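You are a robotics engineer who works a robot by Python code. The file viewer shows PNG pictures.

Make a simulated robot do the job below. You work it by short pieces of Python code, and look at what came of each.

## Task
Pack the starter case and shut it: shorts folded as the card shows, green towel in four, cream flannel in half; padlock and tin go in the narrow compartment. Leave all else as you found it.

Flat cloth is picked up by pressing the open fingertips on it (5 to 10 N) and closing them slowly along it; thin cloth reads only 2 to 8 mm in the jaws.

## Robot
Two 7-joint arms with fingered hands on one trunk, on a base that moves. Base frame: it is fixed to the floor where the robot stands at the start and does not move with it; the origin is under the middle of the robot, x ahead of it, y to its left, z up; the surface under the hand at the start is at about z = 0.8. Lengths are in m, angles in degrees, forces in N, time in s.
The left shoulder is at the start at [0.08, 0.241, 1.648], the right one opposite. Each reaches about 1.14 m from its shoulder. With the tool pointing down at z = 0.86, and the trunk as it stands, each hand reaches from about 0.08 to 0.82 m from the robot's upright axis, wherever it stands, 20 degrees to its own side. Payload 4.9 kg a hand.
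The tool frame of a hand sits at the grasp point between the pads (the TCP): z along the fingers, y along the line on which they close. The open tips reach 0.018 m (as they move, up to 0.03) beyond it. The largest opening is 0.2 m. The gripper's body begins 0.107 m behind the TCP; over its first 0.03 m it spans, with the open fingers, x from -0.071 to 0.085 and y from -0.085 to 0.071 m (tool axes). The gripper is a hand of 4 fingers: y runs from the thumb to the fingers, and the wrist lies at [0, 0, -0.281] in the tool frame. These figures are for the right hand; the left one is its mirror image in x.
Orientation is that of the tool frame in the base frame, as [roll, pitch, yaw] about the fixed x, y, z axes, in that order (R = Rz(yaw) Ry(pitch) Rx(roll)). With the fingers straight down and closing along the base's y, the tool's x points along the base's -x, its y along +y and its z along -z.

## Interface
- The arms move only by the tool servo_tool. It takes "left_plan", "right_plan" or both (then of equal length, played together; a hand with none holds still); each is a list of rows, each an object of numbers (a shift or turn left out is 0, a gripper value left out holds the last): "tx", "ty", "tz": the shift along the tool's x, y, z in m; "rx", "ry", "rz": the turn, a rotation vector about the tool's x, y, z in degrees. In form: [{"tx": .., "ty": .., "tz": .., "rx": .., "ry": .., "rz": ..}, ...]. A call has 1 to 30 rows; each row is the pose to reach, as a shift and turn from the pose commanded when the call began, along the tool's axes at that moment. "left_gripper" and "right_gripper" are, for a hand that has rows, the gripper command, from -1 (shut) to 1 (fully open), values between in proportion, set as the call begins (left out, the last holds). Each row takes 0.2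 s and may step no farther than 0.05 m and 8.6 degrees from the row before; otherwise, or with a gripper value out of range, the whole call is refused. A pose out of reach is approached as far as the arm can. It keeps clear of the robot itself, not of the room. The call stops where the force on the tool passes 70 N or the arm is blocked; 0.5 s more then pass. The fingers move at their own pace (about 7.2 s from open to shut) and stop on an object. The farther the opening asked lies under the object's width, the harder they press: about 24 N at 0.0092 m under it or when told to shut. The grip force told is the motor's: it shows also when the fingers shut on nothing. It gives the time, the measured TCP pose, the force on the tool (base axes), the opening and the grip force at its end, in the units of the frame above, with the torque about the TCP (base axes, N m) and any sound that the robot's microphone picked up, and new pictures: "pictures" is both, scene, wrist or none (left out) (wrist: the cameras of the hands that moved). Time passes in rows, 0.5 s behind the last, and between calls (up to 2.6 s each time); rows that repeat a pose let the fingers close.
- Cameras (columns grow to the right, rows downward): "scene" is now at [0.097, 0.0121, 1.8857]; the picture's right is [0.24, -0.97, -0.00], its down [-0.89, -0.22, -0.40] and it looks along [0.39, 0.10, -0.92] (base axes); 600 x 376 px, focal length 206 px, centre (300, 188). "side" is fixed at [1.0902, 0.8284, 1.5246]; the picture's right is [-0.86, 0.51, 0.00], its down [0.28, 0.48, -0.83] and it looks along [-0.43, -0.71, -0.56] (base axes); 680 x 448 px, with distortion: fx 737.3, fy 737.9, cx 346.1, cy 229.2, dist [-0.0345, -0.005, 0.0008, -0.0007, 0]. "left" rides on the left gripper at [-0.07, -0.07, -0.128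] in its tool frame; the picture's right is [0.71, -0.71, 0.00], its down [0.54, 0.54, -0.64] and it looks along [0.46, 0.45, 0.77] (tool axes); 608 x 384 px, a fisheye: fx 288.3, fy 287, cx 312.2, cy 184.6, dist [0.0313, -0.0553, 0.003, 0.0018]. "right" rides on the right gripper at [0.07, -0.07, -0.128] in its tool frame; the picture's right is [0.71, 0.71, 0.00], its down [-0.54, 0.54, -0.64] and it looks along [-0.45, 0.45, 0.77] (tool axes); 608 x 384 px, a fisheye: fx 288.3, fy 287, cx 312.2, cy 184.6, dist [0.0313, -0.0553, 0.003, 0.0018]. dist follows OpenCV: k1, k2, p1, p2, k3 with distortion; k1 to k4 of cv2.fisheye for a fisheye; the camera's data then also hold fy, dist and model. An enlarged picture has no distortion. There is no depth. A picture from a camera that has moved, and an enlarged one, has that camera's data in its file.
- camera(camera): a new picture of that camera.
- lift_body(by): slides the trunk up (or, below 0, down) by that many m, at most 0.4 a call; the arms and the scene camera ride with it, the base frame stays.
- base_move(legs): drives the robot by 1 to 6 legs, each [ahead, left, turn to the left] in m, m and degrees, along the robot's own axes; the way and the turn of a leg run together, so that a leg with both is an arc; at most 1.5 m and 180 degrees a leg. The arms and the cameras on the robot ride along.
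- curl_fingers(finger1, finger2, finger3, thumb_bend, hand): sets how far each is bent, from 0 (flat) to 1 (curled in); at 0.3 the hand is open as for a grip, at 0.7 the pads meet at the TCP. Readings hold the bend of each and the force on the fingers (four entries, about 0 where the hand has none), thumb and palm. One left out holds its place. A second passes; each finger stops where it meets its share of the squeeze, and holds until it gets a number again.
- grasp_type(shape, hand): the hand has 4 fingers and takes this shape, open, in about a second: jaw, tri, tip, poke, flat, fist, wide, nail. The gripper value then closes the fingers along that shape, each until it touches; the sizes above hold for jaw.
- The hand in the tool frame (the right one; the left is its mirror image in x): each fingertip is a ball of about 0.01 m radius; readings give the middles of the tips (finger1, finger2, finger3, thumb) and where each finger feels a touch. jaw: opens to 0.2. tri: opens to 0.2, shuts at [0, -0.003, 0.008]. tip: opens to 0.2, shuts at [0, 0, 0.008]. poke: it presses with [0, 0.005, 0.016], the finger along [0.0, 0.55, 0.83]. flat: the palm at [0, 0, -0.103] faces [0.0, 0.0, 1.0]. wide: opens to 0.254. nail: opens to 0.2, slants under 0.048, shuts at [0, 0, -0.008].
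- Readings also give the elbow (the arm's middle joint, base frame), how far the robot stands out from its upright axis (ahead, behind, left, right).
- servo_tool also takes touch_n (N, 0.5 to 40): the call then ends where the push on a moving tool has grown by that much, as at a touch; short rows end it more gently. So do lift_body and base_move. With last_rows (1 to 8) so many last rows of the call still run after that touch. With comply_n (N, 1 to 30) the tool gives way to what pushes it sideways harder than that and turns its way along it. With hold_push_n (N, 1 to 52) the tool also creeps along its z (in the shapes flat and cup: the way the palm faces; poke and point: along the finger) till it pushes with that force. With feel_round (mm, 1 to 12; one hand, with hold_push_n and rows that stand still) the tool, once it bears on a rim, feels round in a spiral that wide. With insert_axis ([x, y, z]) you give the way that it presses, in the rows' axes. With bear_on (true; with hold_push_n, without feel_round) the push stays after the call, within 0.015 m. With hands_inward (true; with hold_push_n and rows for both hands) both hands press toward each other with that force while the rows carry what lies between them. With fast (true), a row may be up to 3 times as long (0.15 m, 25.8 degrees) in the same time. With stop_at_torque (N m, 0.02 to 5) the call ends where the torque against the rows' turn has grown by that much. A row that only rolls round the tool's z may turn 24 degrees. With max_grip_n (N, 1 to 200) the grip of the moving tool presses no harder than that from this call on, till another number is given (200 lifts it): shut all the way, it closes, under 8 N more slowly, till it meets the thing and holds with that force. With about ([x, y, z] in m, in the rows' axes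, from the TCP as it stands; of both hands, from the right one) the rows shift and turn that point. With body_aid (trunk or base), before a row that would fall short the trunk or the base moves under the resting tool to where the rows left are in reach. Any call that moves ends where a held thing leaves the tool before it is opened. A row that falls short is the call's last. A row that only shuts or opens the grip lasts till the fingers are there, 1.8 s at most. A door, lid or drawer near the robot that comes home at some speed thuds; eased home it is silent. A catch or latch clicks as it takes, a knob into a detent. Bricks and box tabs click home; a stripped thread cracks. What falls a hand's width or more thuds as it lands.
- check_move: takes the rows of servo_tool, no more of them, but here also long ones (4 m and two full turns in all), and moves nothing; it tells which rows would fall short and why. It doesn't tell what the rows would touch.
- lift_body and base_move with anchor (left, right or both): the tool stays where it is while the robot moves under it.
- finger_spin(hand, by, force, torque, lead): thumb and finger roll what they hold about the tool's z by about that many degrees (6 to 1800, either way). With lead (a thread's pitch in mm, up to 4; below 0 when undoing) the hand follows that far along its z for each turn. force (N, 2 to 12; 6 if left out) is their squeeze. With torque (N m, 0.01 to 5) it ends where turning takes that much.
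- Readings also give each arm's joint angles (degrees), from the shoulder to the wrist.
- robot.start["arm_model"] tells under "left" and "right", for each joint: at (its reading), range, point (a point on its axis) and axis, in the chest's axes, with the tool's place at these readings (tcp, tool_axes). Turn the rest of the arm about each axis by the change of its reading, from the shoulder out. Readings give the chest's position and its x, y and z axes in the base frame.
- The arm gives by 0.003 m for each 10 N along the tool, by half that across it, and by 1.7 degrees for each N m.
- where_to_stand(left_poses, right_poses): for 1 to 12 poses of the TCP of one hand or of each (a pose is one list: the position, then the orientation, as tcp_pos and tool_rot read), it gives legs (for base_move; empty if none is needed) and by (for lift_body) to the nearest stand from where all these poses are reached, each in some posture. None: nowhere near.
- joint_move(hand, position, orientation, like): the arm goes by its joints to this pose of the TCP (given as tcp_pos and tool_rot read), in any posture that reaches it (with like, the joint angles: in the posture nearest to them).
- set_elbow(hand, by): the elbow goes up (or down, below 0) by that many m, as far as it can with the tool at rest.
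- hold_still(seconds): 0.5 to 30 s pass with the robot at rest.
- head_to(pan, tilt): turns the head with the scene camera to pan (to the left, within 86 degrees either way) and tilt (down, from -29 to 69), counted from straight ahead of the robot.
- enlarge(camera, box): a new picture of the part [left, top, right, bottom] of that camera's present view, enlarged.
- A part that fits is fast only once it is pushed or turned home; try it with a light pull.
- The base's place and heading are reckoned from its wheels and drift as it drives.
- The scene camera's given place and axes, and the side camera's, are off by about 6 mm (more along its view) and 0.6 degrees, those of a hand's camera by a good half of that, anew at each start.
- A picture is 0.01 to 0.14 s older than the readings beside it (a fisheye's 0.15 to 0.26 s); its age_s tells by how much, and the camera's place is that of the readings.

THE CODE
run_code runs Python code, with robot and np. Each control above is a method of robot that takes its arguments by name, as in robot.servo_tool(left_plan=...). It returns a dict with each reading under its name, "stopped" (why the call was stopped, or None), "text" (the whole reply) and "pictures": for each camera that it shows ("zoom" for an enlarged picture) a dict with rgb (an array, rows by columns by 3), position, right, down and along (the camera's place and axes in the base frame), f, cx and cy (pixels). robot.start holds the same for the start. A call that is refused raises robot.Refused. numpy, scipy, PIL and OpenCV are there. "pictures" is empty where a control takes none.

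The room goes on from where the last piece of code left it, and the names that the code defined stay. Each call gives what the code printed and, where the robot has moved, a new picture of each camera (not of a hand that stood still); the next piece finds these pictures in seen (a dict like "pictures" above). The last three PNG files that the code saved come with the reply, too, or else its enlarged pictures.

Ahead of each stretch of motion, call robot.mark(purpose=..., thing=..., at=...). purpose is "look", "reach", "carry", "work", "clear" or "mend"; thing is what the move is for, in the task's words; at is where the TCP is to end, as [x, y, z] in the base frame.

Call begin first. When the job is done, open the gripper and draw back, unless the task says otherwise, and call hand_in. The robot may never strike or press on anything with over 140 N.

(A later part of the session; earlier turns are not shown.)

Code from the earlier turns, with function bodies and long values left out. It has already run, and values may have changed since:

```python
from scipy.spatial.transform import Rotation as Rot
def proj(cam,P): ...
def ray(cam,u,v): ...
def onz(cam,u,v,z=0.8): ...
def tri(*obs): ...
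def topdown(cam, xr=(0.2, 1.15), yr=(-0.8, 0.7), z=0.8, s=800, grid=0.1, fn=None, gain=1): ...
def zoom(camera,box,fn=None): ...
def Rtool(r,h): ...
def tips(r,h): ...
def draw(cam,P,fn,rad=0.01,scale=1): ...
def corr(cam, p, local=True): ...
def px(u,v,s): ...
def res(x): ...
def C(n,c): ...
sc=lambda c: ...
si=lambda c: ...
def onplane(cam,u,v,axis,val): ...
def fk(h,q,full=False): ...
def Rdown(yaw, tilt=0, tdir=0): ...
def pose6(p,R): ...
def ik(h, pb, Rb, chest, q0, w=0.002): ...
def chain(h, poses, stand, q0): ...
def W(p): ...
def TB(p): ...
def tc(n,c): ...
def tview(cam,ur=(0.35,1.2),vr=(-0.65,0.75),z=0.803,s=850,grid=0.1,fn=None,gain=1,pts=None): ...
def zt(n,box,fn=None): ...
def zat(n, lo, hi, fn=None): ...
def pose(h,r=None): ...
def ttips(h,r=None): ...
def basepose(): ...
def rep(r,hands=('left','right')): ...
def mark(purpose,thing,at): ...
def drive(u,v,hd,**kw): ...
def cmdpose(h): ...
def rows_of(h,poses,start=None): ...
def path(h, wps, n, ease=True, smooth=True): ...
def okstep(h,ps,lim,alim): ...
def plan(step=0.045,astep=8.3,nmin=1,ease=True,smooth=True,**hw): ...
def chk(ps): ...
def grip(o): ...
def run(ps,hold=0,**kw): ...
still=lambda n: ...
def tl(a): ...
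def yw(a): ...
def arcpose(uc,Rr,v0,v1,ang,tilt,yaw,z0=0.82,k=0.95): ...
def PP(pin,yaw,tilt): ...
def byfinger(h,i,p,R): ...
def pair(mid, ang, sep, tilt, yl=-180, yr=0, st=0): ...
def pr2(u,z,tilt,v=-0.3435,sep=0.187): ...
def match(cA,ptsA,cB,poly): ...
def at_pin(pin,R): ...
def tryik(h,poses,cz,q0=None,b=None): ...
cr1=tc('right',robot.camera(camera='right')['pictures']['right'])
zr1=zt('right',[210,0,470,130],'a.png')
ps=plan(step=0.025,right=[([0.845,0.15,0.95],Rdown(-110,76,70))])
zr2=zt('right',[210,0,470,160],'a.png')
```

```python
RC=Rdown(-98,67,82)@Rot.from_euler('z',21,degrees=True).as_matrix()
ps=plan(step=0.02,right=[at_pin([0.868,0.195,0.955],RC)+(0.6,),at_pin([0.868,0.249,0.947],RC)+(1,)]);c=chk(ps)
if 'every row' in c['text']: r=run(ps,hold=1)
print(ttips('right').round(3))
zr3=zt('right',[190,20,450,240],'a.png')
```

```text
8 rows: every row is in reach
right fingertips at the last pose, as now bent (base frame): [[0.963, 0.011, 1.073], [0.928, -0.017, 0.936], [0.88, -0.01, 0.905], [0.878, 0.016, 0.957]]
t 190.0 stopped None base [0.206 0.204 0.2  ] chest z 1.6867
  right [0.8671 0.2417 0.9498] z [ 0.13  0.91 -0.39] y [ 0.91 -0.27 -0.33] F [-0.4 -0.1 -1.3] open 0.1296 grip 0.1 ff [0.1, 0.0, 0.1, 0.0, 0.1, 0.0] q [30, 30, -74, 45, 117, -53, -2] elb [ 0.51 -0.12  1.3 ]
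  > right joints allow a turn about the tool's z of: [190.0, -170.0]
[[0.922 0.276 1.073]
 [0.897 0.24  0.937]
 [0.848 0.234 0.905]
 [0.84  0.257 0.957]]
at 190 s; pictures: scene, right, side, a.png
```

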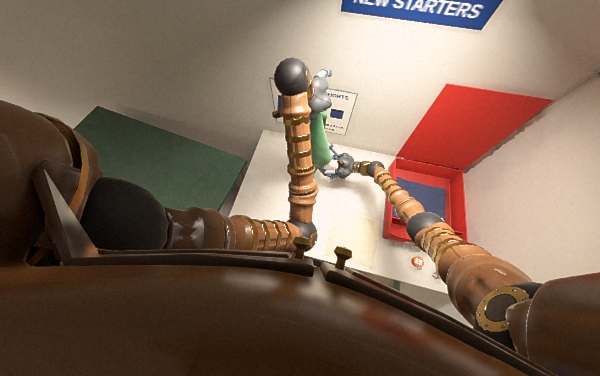

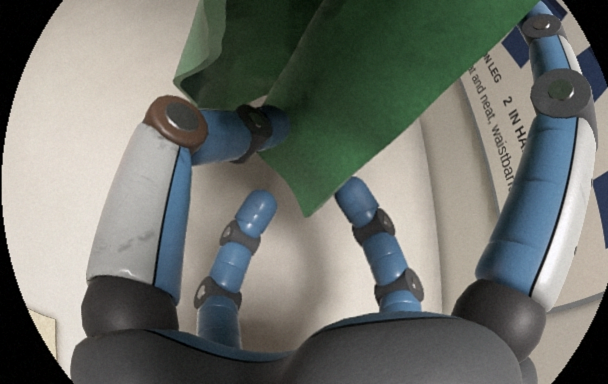

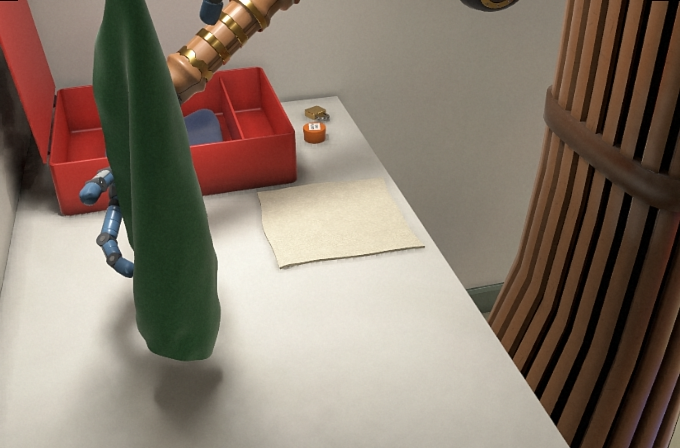

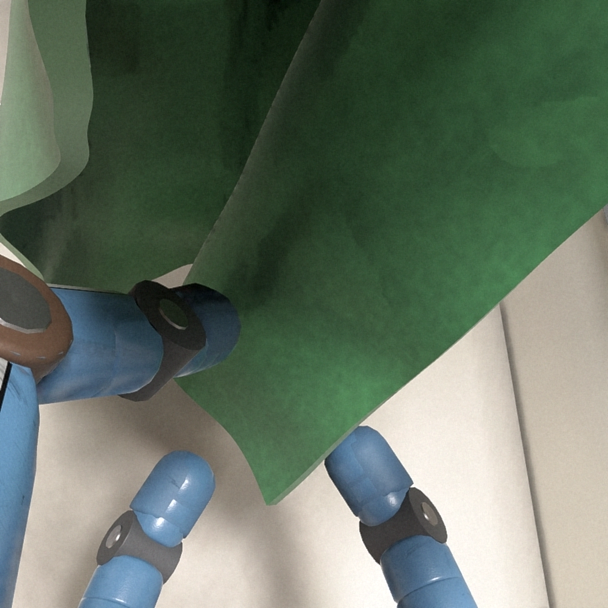

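```python
r=rep(robot.curl_fingers(finger2=0.8,thumb_bend=0.8,hand='right'),('right',))
print(r['right_fingertips'],r['right_bend'])
zr3=zt('right',[190,20,450,240],'a.png')
```

```text
t 191.6 stopped None base [0.206 0.204 0.2  ] chest z 1.6867
  right [0.8676 0.2418 0.9494] z [ 0.13  0.91 -0.39] y [ 0.91 -0.27 -0.33] F [-0.4 -0.1 -1.4] open 0.1255 grip 0.1 ff [0.0, 0.1, 0.0, 0.0, 0.1, 0.0] q [30, 30, -73, 44, 117, -53, -2] elb [ 0.51 -0.12  1.31]
[[0.139, 0.0003, -0.0104], [0.0, 0.0165, 0.0041], [-0.0489, -0.0004, 0.0078], [0.0003, -0.0051, 0.0037]] [0.04, 0.69, 0.55, 0.68]
at 192 s; pictures: scene, right, side, a.png
```

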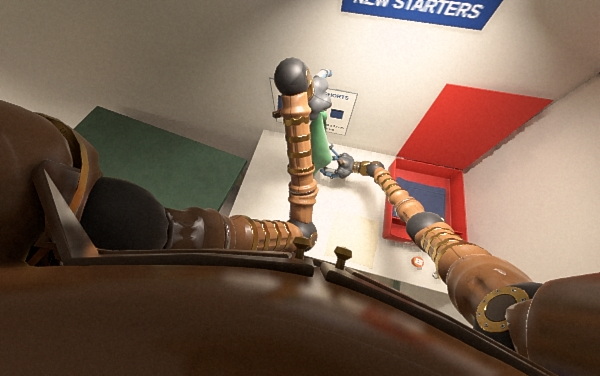

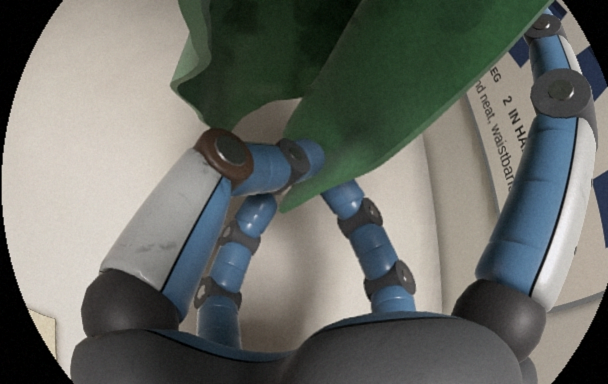

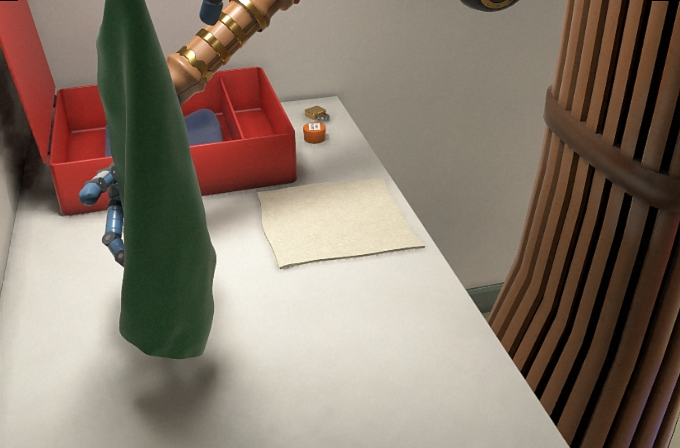

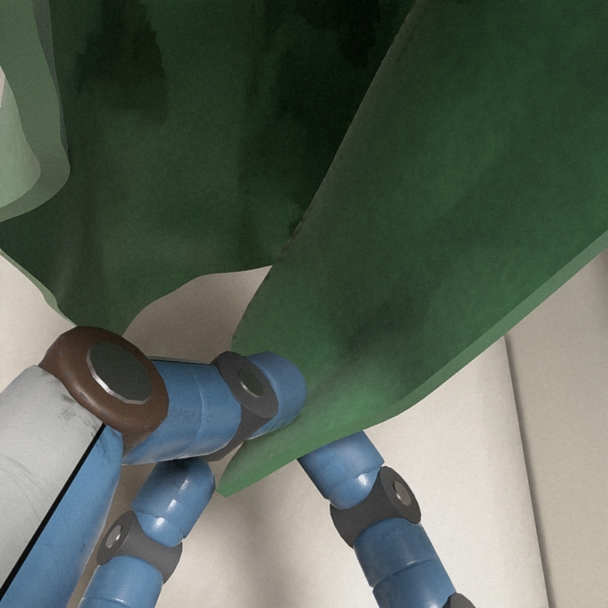

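```python
mark('work','green towel',[0.72,0.0,1.25])
LW=[at_pin([0.80,0.36,1.33],Rdown(-220,30,-8))+(0.5,),at_pin([0.735,0.402,1.245],Rdown(-245,24,0))+(1,)]
RW=[at_pin([0.81,0.09,1.07],Rdown(-92,38,60))+(0.5,),at_pin([0.735,0.003,1.255],Rdown(-90,22,0))+(1,)]
ps=plan(left=LW,right=RW,nmin=20);c=chk(ps)
print([round(float(np.linalg.norm(a[0]+0.008*a[1][:,2]-b_[0]-0.008*b_[1][:,2])),3) for a,b_ in zip(ps['left'],ps['right'])])
```

```text
20 rows: every row is in reach
left fingertips at the last pose, as now bent (base frame): [[0.803, 0.297, 1.226], [0.811, 0.182, 1.236], [0.831, 0.072, 1.266], [0.821, 0.185, 1.246]]
right fingertips at the last pose, as now bent (base frame): [[0.74, -0.063, 1.272], [0.722, -0.203, 1.265], [0.694, -0.245, 1.256], [0.702, -0.197, 1.257]]
[0.405, 0.4, 0.396, 0.391, 0.387, 0.383, 0.38, 0.378, 0.376, 0.375, 0.374, 0.373, 0.373, 0.374, 0.376, 0.379, 0.383, 0.389, 0.394, 0.399]
at 192 s; pictures: scene, side
```

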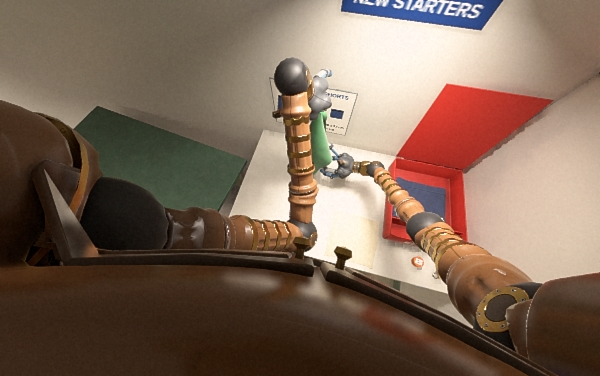

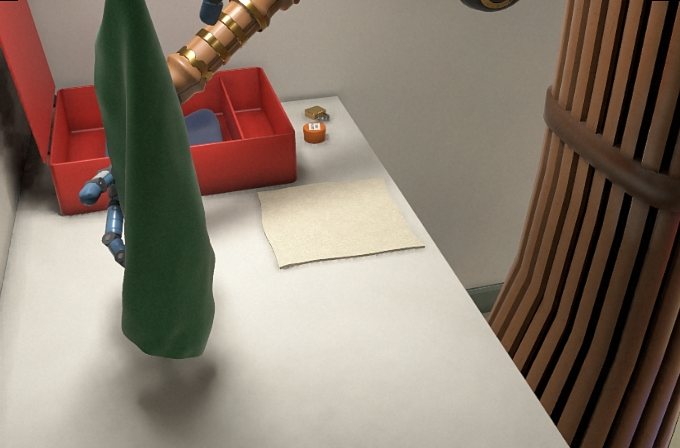

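```python
r=run(ps,hold=2)
print(r['left_fingertips'],r['right_fingertips'])
zc2=zt('scene',[250,90,420,230],'b.png')
```

```text
t 198.4 stopped None base [0.206 0.204 0.2  ] chest z 1.6866
  left [0.7323 0.401  1.2526] z [ 0.41 -0.   -0.91] y [-0.83 -0.42 -0.37] F [ 2.3 -3.1  1.6] open 0.0 grip 24.1 ff [0.0, 0.1, 0.1, 0.0, 0.1, 0.0] q [-84, -10, 72, 139, 5, -112, -138] elb [0.31 0.51 1.24]
  right [0.7322 0.0047 1.2643] z [ 0.37 -0.   -0.93] y [ 0.93 -0.    0.37] F [ 0.5  3.7 -0.1] open 0.1253 grip 0.0 ff [0.0, 0.0, 0.0, 0.1, 0.1, 0.1] q [68, 59, -105, 140, 38, -97, 69] elb [ 0.47 -0.37  1.45]
  > left joints allow a turn about the tool's z of: [70.0, -320.0]
  > right joints allow a turn about the tool's z of: [140.0, -300.0]
[[-0.1148, -0.0003, 0.0062], [-0.0011, 0.0113, 0.0125], [0.1149, 0.0001, 0.0056], [-0.0002, -0.0042, 0.0078]] [[0.139, 0.0003, -0.0104], [0.0019, 0.019, 0.006], [-0.0489, -0.0004, 0.0078], [0.0005, -0.0016, 0.0032]]
at 198 s; pictures: scene, right, left, side, b.png
```

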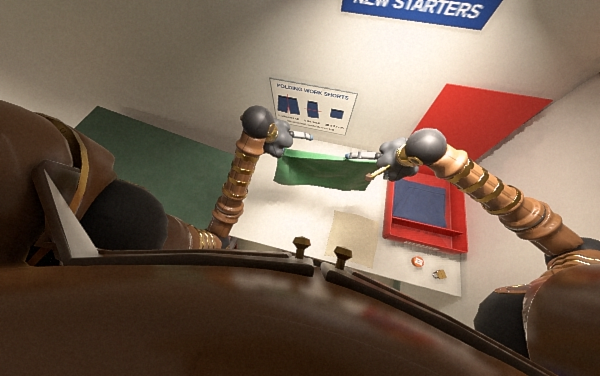

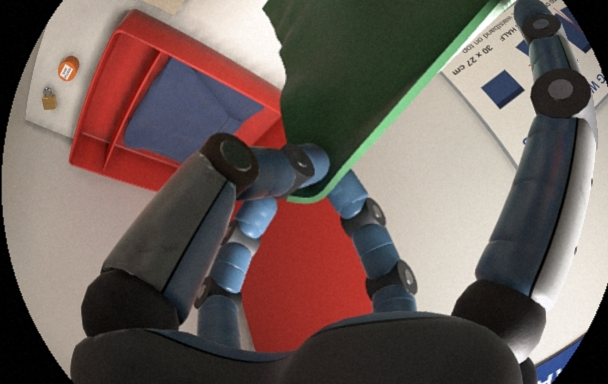

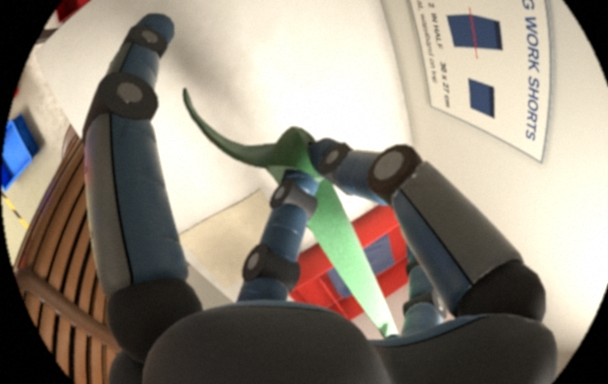

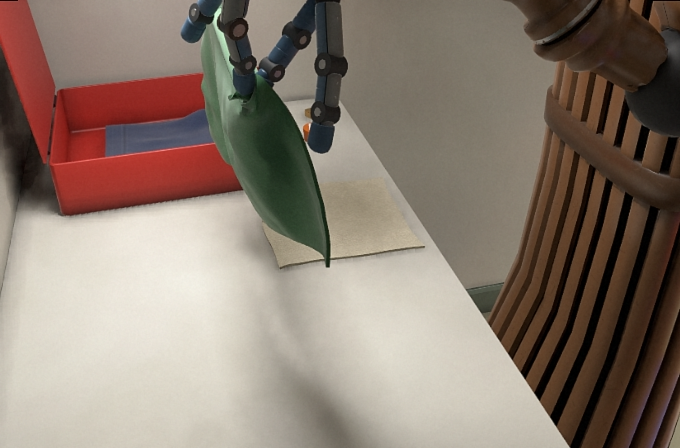

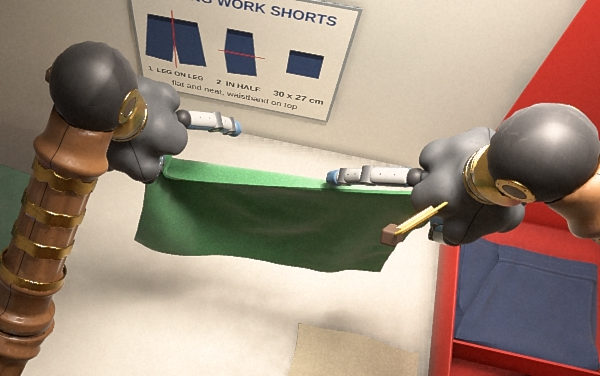

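```python
mark('work','green towel',[0.89,0.19,0.935])
r=drive(0.09,0.39,0)
r=rep(robot.lift_body(by=-0.125))
def TP(u,z,tilt,vl=0.585,vr=0.191,dz=-0.014,du=0.0,yl=-245):
    return at_pin([u+du,vl,z+dz],Rdown(yl,tilt,0)),at_pin([u,vr,z],Rdown(-90,tilt,0))
def pairplan(P,**kw): return plan(left=[p[0]+(p[2],) for p in P],right=[p[1]+(p[2],) for p in P],**kw)
P=[TP(0.66,1.075,20)+(0.2,),TP(0.77,0.985,14)+(0.58,),TP(0.885,0.935,10)+(1,)]
ps=pairplan(P,nmin=16);c=chk(ps)
z1=zat('scene',[0.4,0.0,0.8],[1.1,0.7,1.1],'a.png')
```

```text
t 200.8 stopped None base [0.088 0.388 0.3  ] chest z 1.6866
  left [0.6141 0.5876 1.2529] z [ 0.41 -0.01 -0.91] y [-0.83 -0.42 -0.37] F [ 1.4 -3.7  1.4] open 0.0 grip 24.5 ff [0.0, 0.0, 0.0, 0.1, 0.1, 0.0] q [-84, -10, 72, 139, 4, -113, -139] elb [0.2  0.7  1.24]
  right [0.6129 0.1916 1.265 ] z [ 0.37 -0.   -0.93] y [ 0.93 -0.    0.37] F [-0.1  2.2 -0.7] open 0.1253 grip 0.1 ff [0.1, 0.0, 0.0, 0.1, 0.0, 0.1] q [68, 59, -105, 140, 38, -97, 69] elb [ 0.35 -0.19  1.45]
t 202.9 stopped None base [0.088 0.387 0.3  ] chest z 1.5619
  left [0.6148 0.5843 1.1288] z [ 0.41 -0.01 -0.91] y [-0.83 -0.42 -0.36] F [ 2.3 -2.3  1.1] open 0.0 grip 24.1 ff [0.0, 0.0, 0.1, 0.1, 0.1, 0.0] q [-85, -10, 73, 139, 5, -113, -139] elb [0.2  0.7  1.12]
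  right [0.613  0.1899 1.1406] z [ 0.37 -0.   -0.93] y [ 0.93 -0.    0.37] F [ 1.   1.1 -0.9] open 0.1253 grip 0.0 ff [0.1, 0.1, 0.1, 0.0, 0.0, 0.0] q [67, 59, -105, 140, 38, -97, 69] elb [ 0.35 -0.19  1.32]
16 rows: every row is in reach
left fingertips at the last pose, as now bent (base frame): [[0.995, 0.435, 0.913], [1.003, 0.321, 0.913], [1.03, 0.208, 0.93], [1.017, 0.322, 0.92]]
right fingertips at the last pose, as now bent (base frame): [[0.94, 0.075, 0.951], [0.922, -0.064, 0.939], [0.891, -0.107, 0.933], [0.901, -0.06, 0.938]]
at 203 s; pictures: scene, right, left, side, a.png
```

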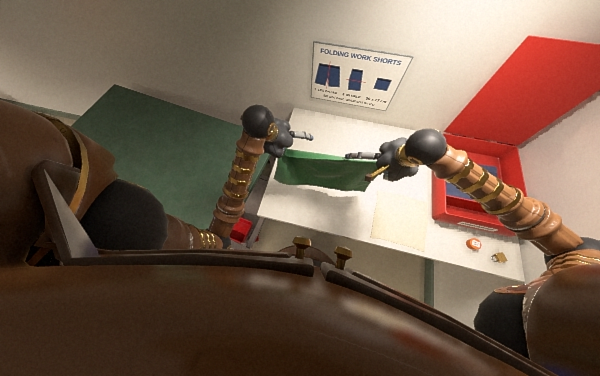

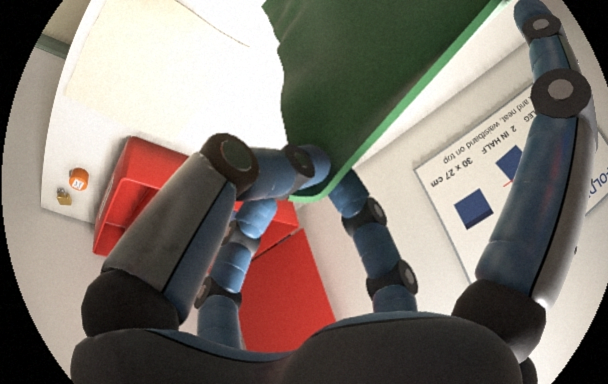

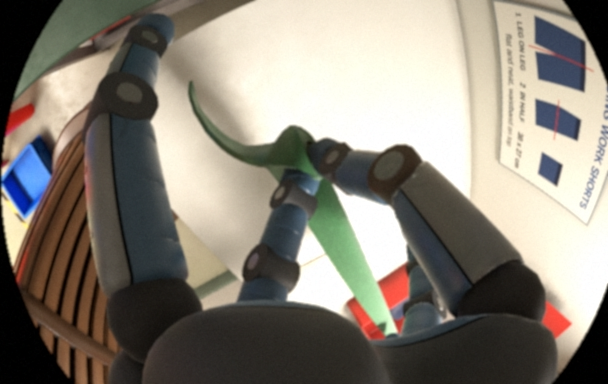

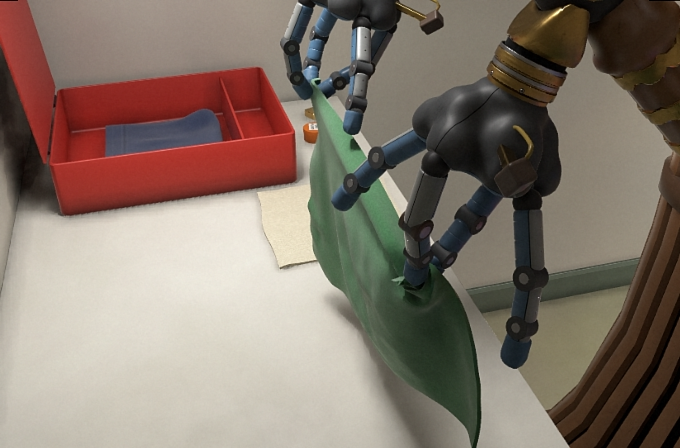

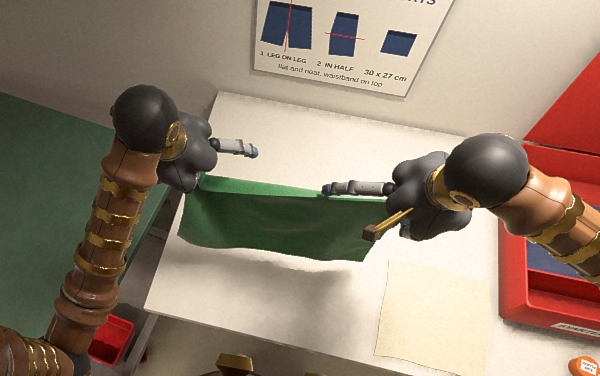

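```python
r=run(ps)
z1=zat('scene',[0.55,0.1,0.8],[1.0,0.68,0.95],'a.png')
tview(z1,ur=(0.5,1.05),vr=(0.05,0.72),fn='b.png',s=1400,grid=0.05,z=0.804);
```

```text
t 208.1 stopped None base [0.088 0.387 0.3  ] chest z 1.5615
  left [0.8845 0.5873 0.928 ] z [ 0.17  0.   -0.99] y [-0.89 -0.42 -0.15] F [ 0.8 -2.1 -0.6] open 0.0 grip 23.9 ff [0.0, 0.1, 0.0, 0.2, 0.0, 0.0] q [-31, 35, 48, 70, -23, -85, -168] elb [0.42 0.51 1.21]
  right [0.8847 0.1928 0.9424] z [ 0.17 -0.   -0.98] y [0.98 0.   0.17] F [ 0.   1.4 -0.4] open 0.1253 grip 0.1 ff [0.0, 0.1, 0.1, 0.0, 0.0, 0.1] q [36, 58, -92, 72, 52, -72, 42] elb [ 0.5  -0.04  1.32]
  > left joints allow a turn about the tool's z of: [10.0, -360.0]
  > right joints allow a turn about the tool's z of: [150.0, -220.0]
at 208 s; pictures: scene, right, left, side, a.png, b.png
```

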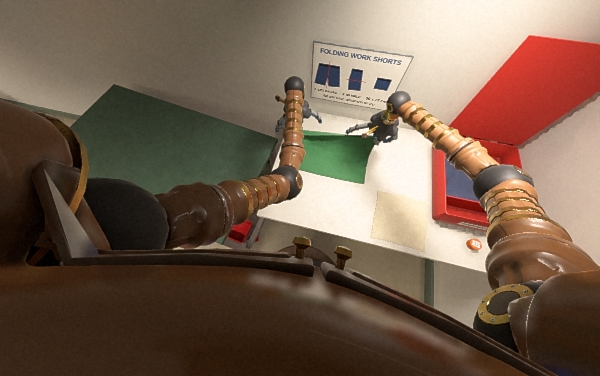

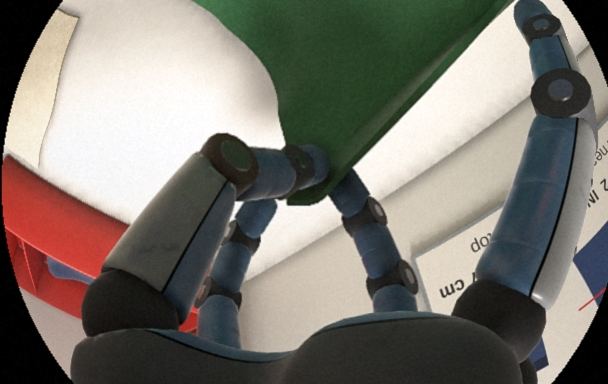

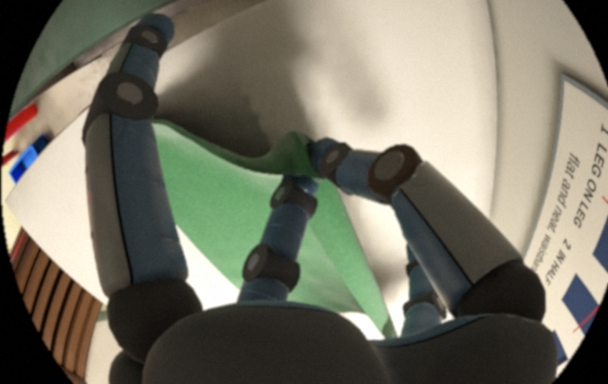

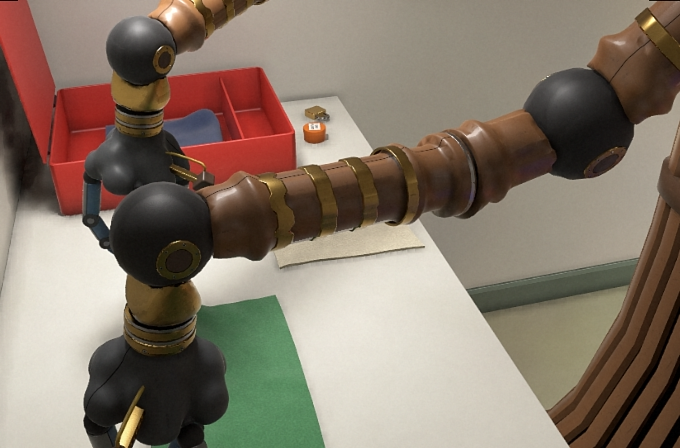

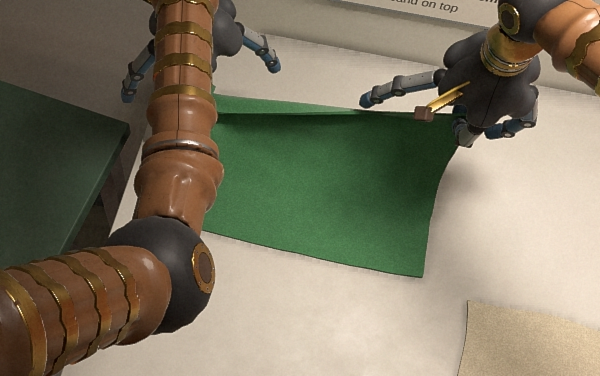

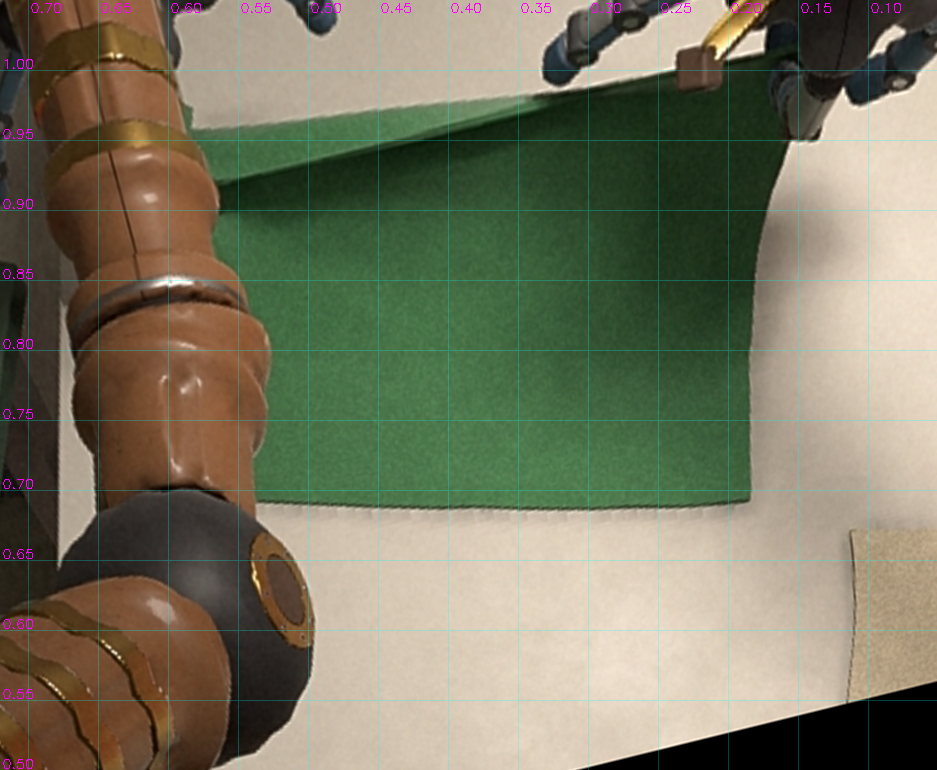

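```python
mark('work','green towel',[0.712,0.203,0.835])
def TQ(ul,zl,ur,zr,tilt,vl,vr): return at_pin([ul,vl,zl],Rdown(-245,tilt,25)),at_pin([ur,vr,zr],Rdown(-90,tilt,0))
P=[TQ(0.835,0.922,0.83,0.938,17,0.591,0.197)+(0.3,),TQ(0.77,0.885,0.757,0.895,25,0.595,0.201)+(0.68,),TQ(0.738,0.842,0.718,0.842,32,0.597,0.203)+(1,)]
ps=pairplan(P,nmin=12);c=chk(ps)
if 'every row' in c['text']: r=run(ps)
z1=zat('scene',[0.55,0.1,0.8],[1.0,0.68,0.95],'a.png')
tview(z1,ur=(0.5,1.05),vr=(0.05,0.72),fn='b.png',s=1400,grid=0.05,z=0.81);
zl=zt('left',[130,20,450,280],'c.png')
```

```text
12 rows: every row is in reach
left fingertips at the last pose, as now bent (base frame): [[0.854, 0.485, 0.842], [0.868, 0.371, 0.831], [0.891, 0.258, 0.842], [0.877, 0.372, 0.843]]
right fingertips at the last pose, as now bent (base frame): [[0.775, 0.133, 0.856], [0.761, -0.006, 0.853], [0.732, -0.05, 0.841], [0.741, -0.003, 0.844]]
t 211.1 stopped None base [0.088 0.387 0.3  ] chest z 1.5625
  left [0.734  0.5942 0.8489] z [ 0.48  0.22 -0.85] y [-0.77 -0.36 -0.53] F [ 1.6 -1.4  4.2] open 0.0 grip 24.0 ff [0.0, 0.0, 0.0, 0.0, 0.0, 0.0] q [-58, -2, 44, 94, -20, -68, -137] elb [0.2  0.64 1.11]
  right [0.7133 0.2031 0.8486] z [ 0.53 -0.   -0.85] y [ 0.85 -0.    0.53] F [0.7 1.9 0.5] open 0.1253 grip 0.1 ff [0.0, 0.1, 0.0, 0.1, 0.0, 0.0] q [67, 42, -122, 100, 6, -60, 66] elb [ 0.31 -0.1   1.22]
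  > left joints allow a turn about the tool's z of: [30.0, -310.0]
  > right joints allow a turn about the tool's z of: [140.0, -290.0]
at 211 s; pictures: scene, right, left, side, a.png, b.png, c.png
```

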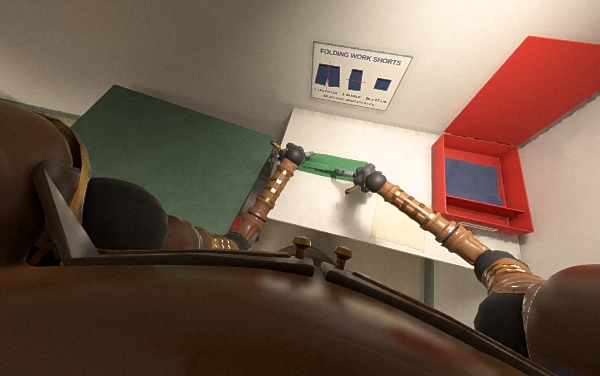

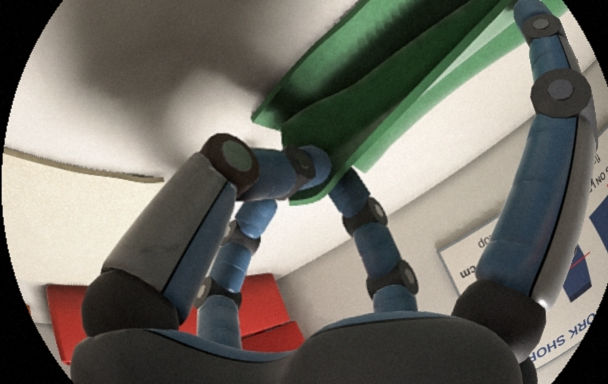

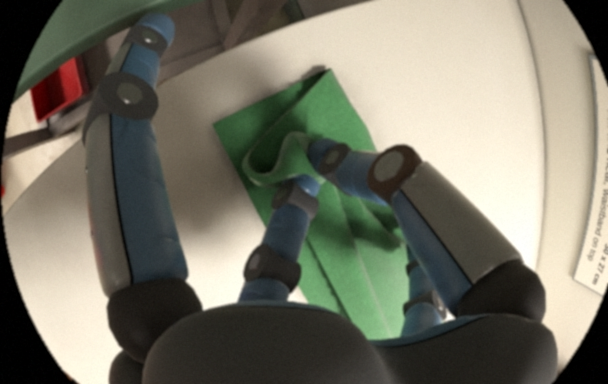

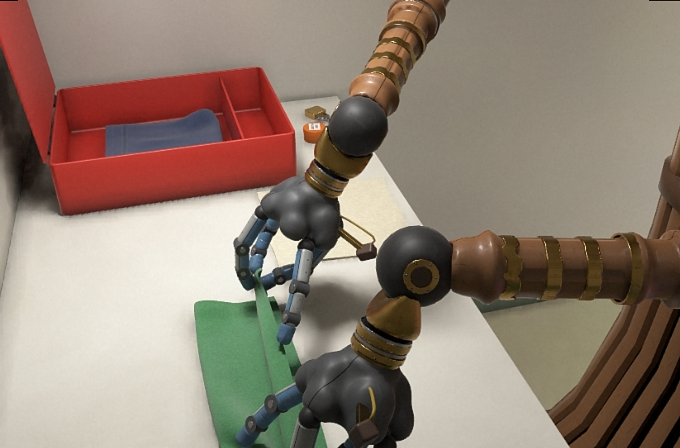

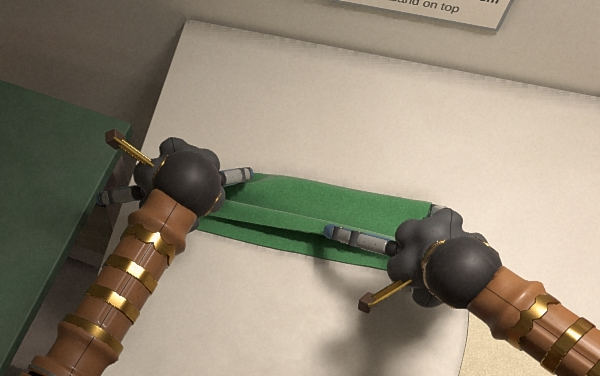

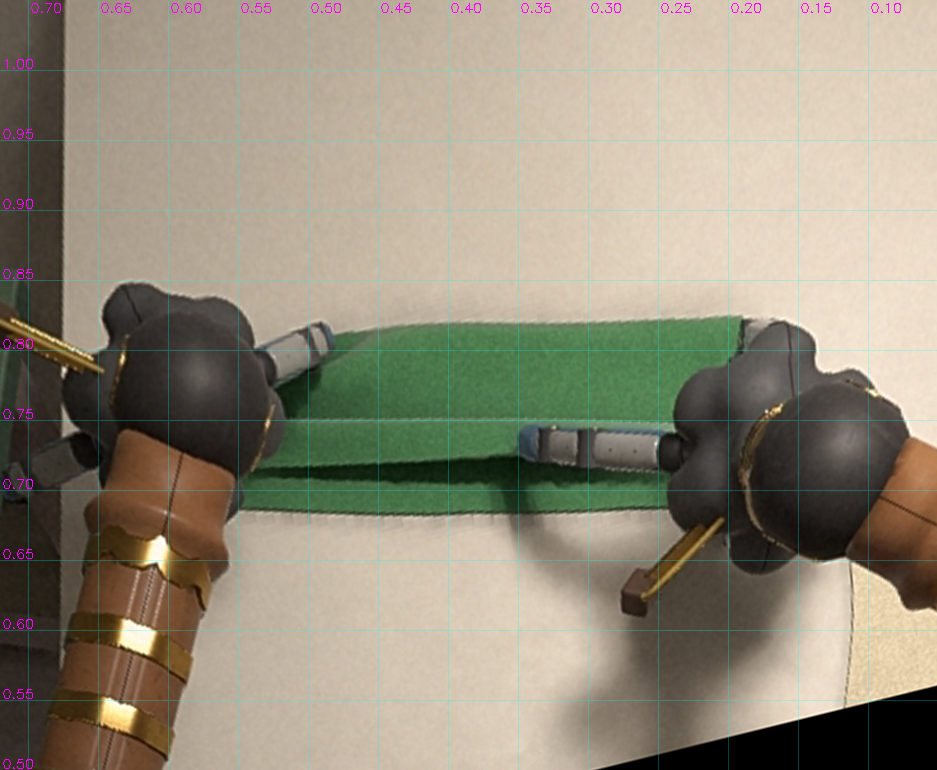

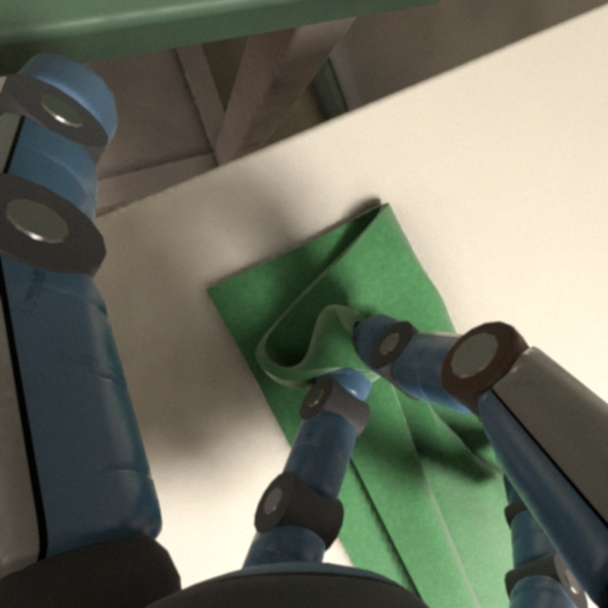

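```python
zl=zt('left',[230,90,380,240],'a.png')
zr=zt('right',[230,0,560,240],'b.png')
zs=zt('side',[170,250,370,448],'c.png')
cl=tc('left',robot.camera(camera='left')['pictures']['left']);cr=tc('right',robot.camera(camera='right')['pictures']['right'])
print('A',onz(cl,214,124,0.803),'foldL',onz(cl,331,69,0.812),'loop',onz(cl,245,165,0.83),'D',onz(cr,252,122,0.803))
```

```text
A [0.69910789 0.63948524 0.803     ] foldL [0.78594584 0.63917437 0.812     ] loop [0.7032864  0.61170562 0.83      ] D [0.69683222 0.19063414 0.803     ]
at 211 s; pictures: a.png, b.png, c.png
```

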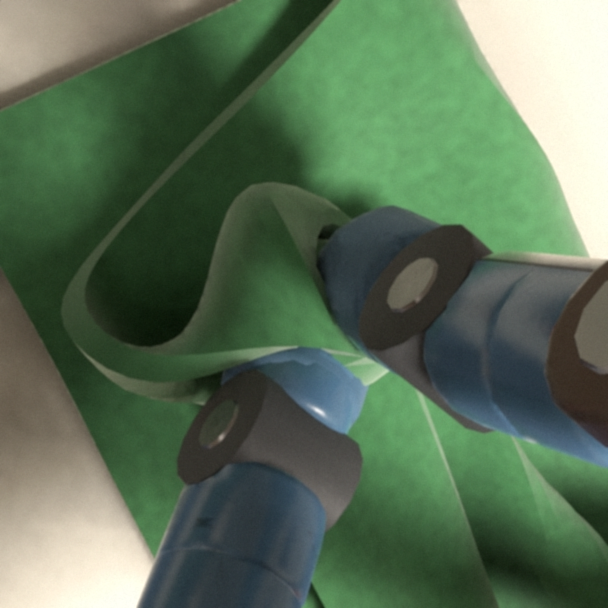

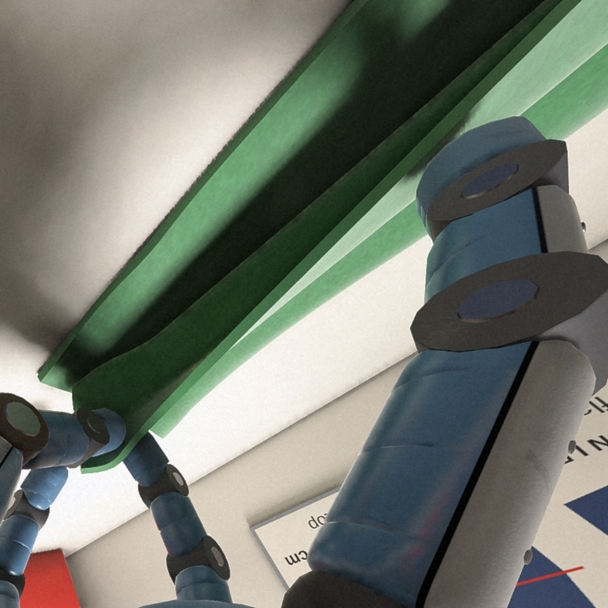

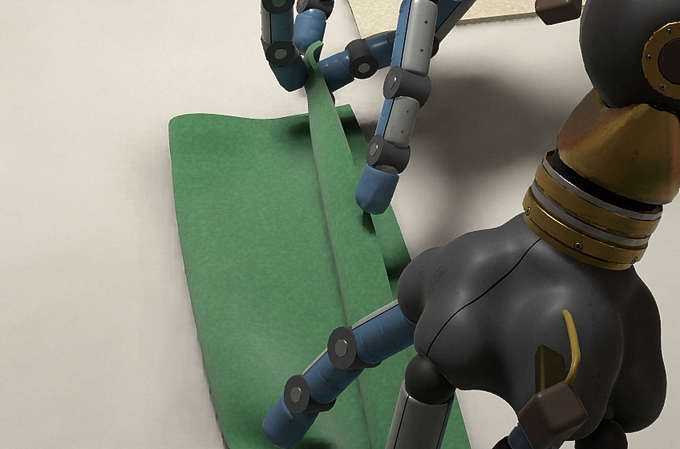

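```python
mark('mend','green towel',[0.725,0.205,0.835])
P=[TQ(0.79,0.905,0.785,0.915,25,0.597,0.203)+(0.35,),TQ(0.87,0.905,0.88,0.915,18,0.597,0.203)+(0.7,),TQ(0.925,0.872,0.95,0.877,14,0.597,0.203)+(1,)]
ps=pairplan(P,nmin=10);c=chk(ps)
if 'every row' in c['text']: r=run(ps)
z1=zat('scene',[0.55,0.1,0.8],[1.0,0.68,0.95],'a.png')
cl=tc('left',robot.camera(camera='left')['pictures']['left'])
tview(cl,ur=(0.6,1.05),vr=(0.35,0.72),fn='b.png',s=1800,grid=0.05,z=0.804);
zl=zt('left',[130,20,450,280],'c.png')
```

```text
10 rows: every row is in reach
left fingertips at the last pose, as now bent (base frame): [[1.035, 0.435, 0.873], [1.046, 0.319, 0.864], [1.072, 0.208, 0.873], [1.057, 0.322, 0.873]]
right fingertips at the last pose, as now bent (base frame): [[1.003, 0.068, 0.894], [0.987, -0.071, 0.882], [0.956, -0.114, 0.876], [0.967, -0.067, 0.882]]
t 213.6 stopped None base [0.088 0.387 0.3  ] chest z 1.5616
  left [0.9239 0.5986 0.8801] z [ 0.22  0.11 -0.97] y [-0.88 -0.41 -0.24] F [ 1.4 -2.5  0.9] open 0.0 grip 23.8 ff [0.0, 0.0, 0.0, 0.0, 0.0, 0.0] q [-27, 39, 47, 55, -32, -71, -164] elb [0.45 0.52 1.23]
  right [0.9484 0.2047 0.8842] z [ 0.24  0.   -0.97] y [0.97 0.01 0.24] F [ 0.3  1.5 -0.1] open 0.1253 grip 0.0 ff [0.0, 0.0, 0.0, 0.1, 0.0, 0.0] q [24, 56, -87, 50, 53, -59, 34] elb [0.53 0.04 1.31]
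  > left joints allow a turn about the tool's z of: [10.0, -350.0]
  > right joints allow a turn about the tool's z of: [150.0, -210.0]
at 214 s; pictures: scene, right, left, side, a.png, b.png, c.png
```

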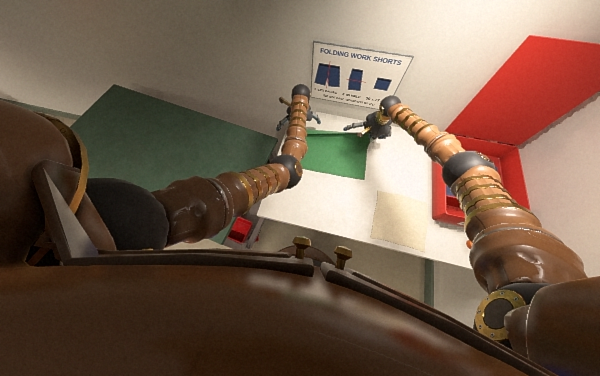

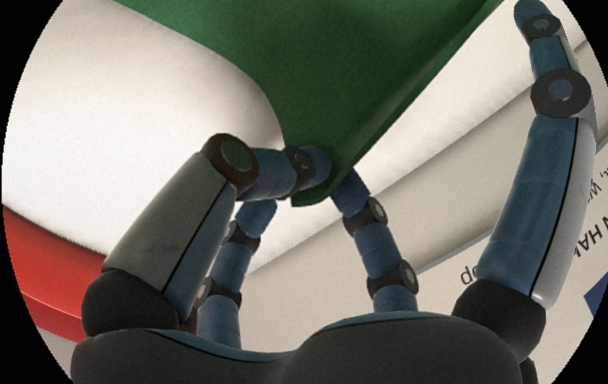

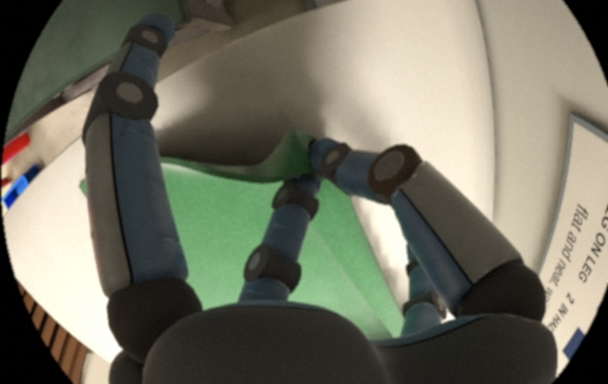

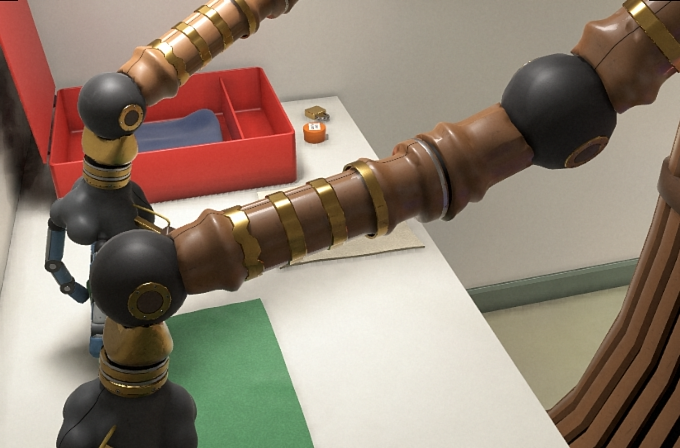

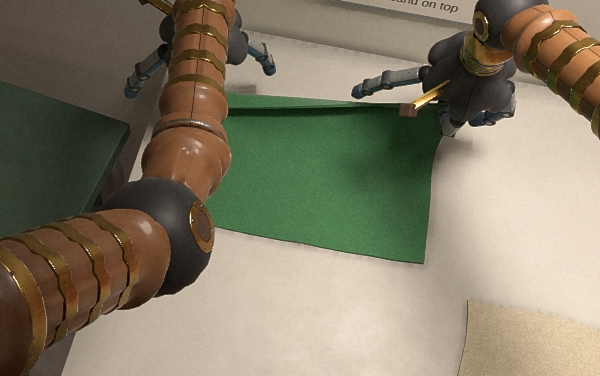

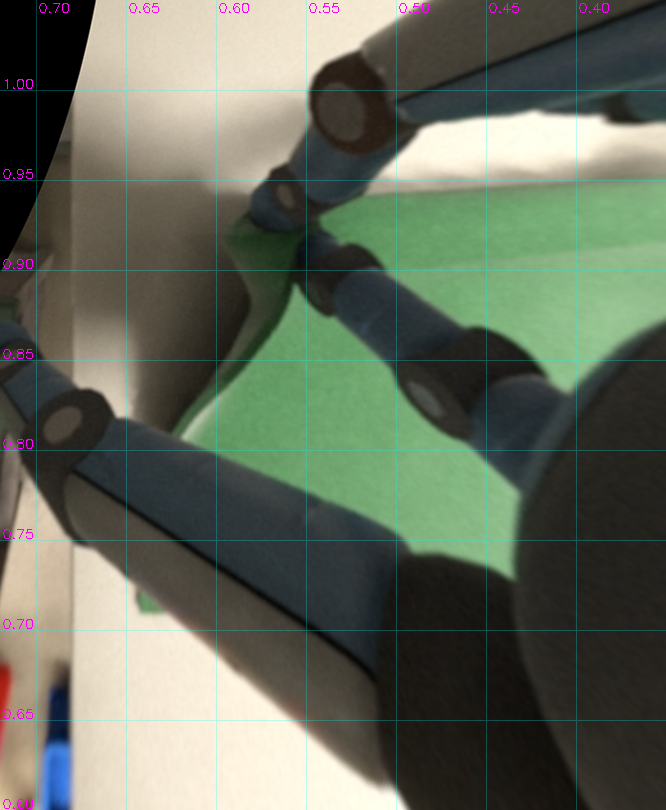

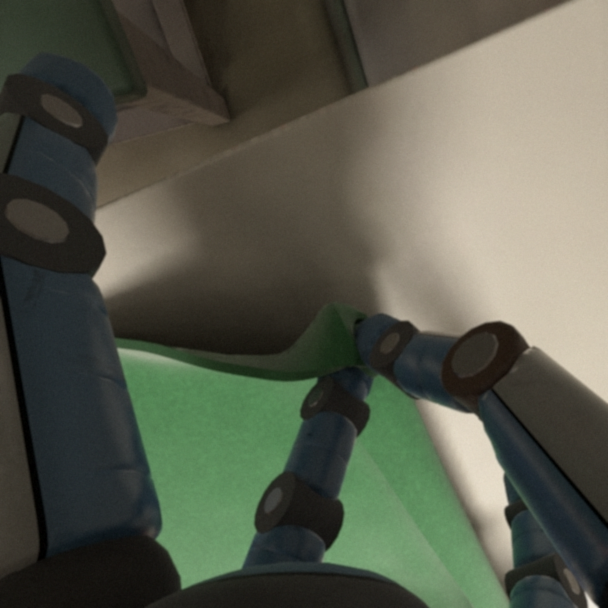

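```python
print('D',onz(z1,424,263,0.803))
P=[TQ(0.865,0.883,0.87,0.893,22,0.599,0.205)+(0.33,),TQ(0.805,0.871,0.80,0.883,30,0.60,0.206)+(0.65,),TQ(0.775,0.85,0.765,0.855,34,0.601,0.207)+(0.85,),TQ(0.758,0.83,0.744,0.83,35,0.601,0.207)+(1,)]
ps=pairplan(P,nmin=14);c=chk(ps)
if 'every row' in c['text']: r=run(ps)
z1=zat('scene',[0.55,0.1,0.8],[1.0,0.68,0.95],'a.png')
tview(z1,ur=(0.55,1.0),vr=(0.05,0.72),fn='b.png',s=1400,grid=0.05,z=0.81);
zl=zt('left',[130,20,450,280],'c.png')
cl=tc('left',robot.camera(camera='left')['pictures']['left']);cr=tc('right',robot.camera(camera='right')['pictures']['right'])
```

```text
D [0.71851026 0.18457299 0.803     ]
14 rows: every row is in reach
left fingertips at the last pose, as now bent (base frame): [[0.874, 0.483, 0.83], [0.888, 0.367, 0.818], [0.91, 0.256, 0.83], [0.897, 0.37, 0.831]]
right fingertips at the last pose, as now bent (base frame): [[0.801, 0.129, 0.844], [0.787, -0.009, 0.841], [0.758, -0.054, 0.829], [0.768, -0.007, 0.834]]
t 217.2 stopped None base [0.088 0.387 0.3  ] chest z 1.5621
  left [0.754  0.5979 0.8397] z [ 0.52  0.24 -0.82] y [-0.74 -0.35 -0.58] F [ 4.2 -1.7 11.1] open 0.0 grip 23.8 ff [0.0, 0.1, 0.1, 0.1, 0.1, 0.0] q [-58, -1, 45, 90, -23, -62, -136] elb [0.2  0.62 1.12]
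  right [0.7383 0.2066 0.8372] z [ 0.58  0.   -0.82] y [ 0.82 -0.    0.58] F [ 0.5  1.  -0.4] open 0.1253 grip 0.0 ff [0.1, 0.0, 0.1, 0.0, 0.1, 0.1] q [66, 40, -120, 95, 2, -56, 66] elb [ 0.31 -0.08  1.21]
  > left joints allow a turn about the tool's z of: [30.0, -300.0]
  > right joints allow a turn about the tool's z of: [150.0, -290.0]
at 217 s; pictures: scene, right, left, side, a.png, b.png, c.png
```

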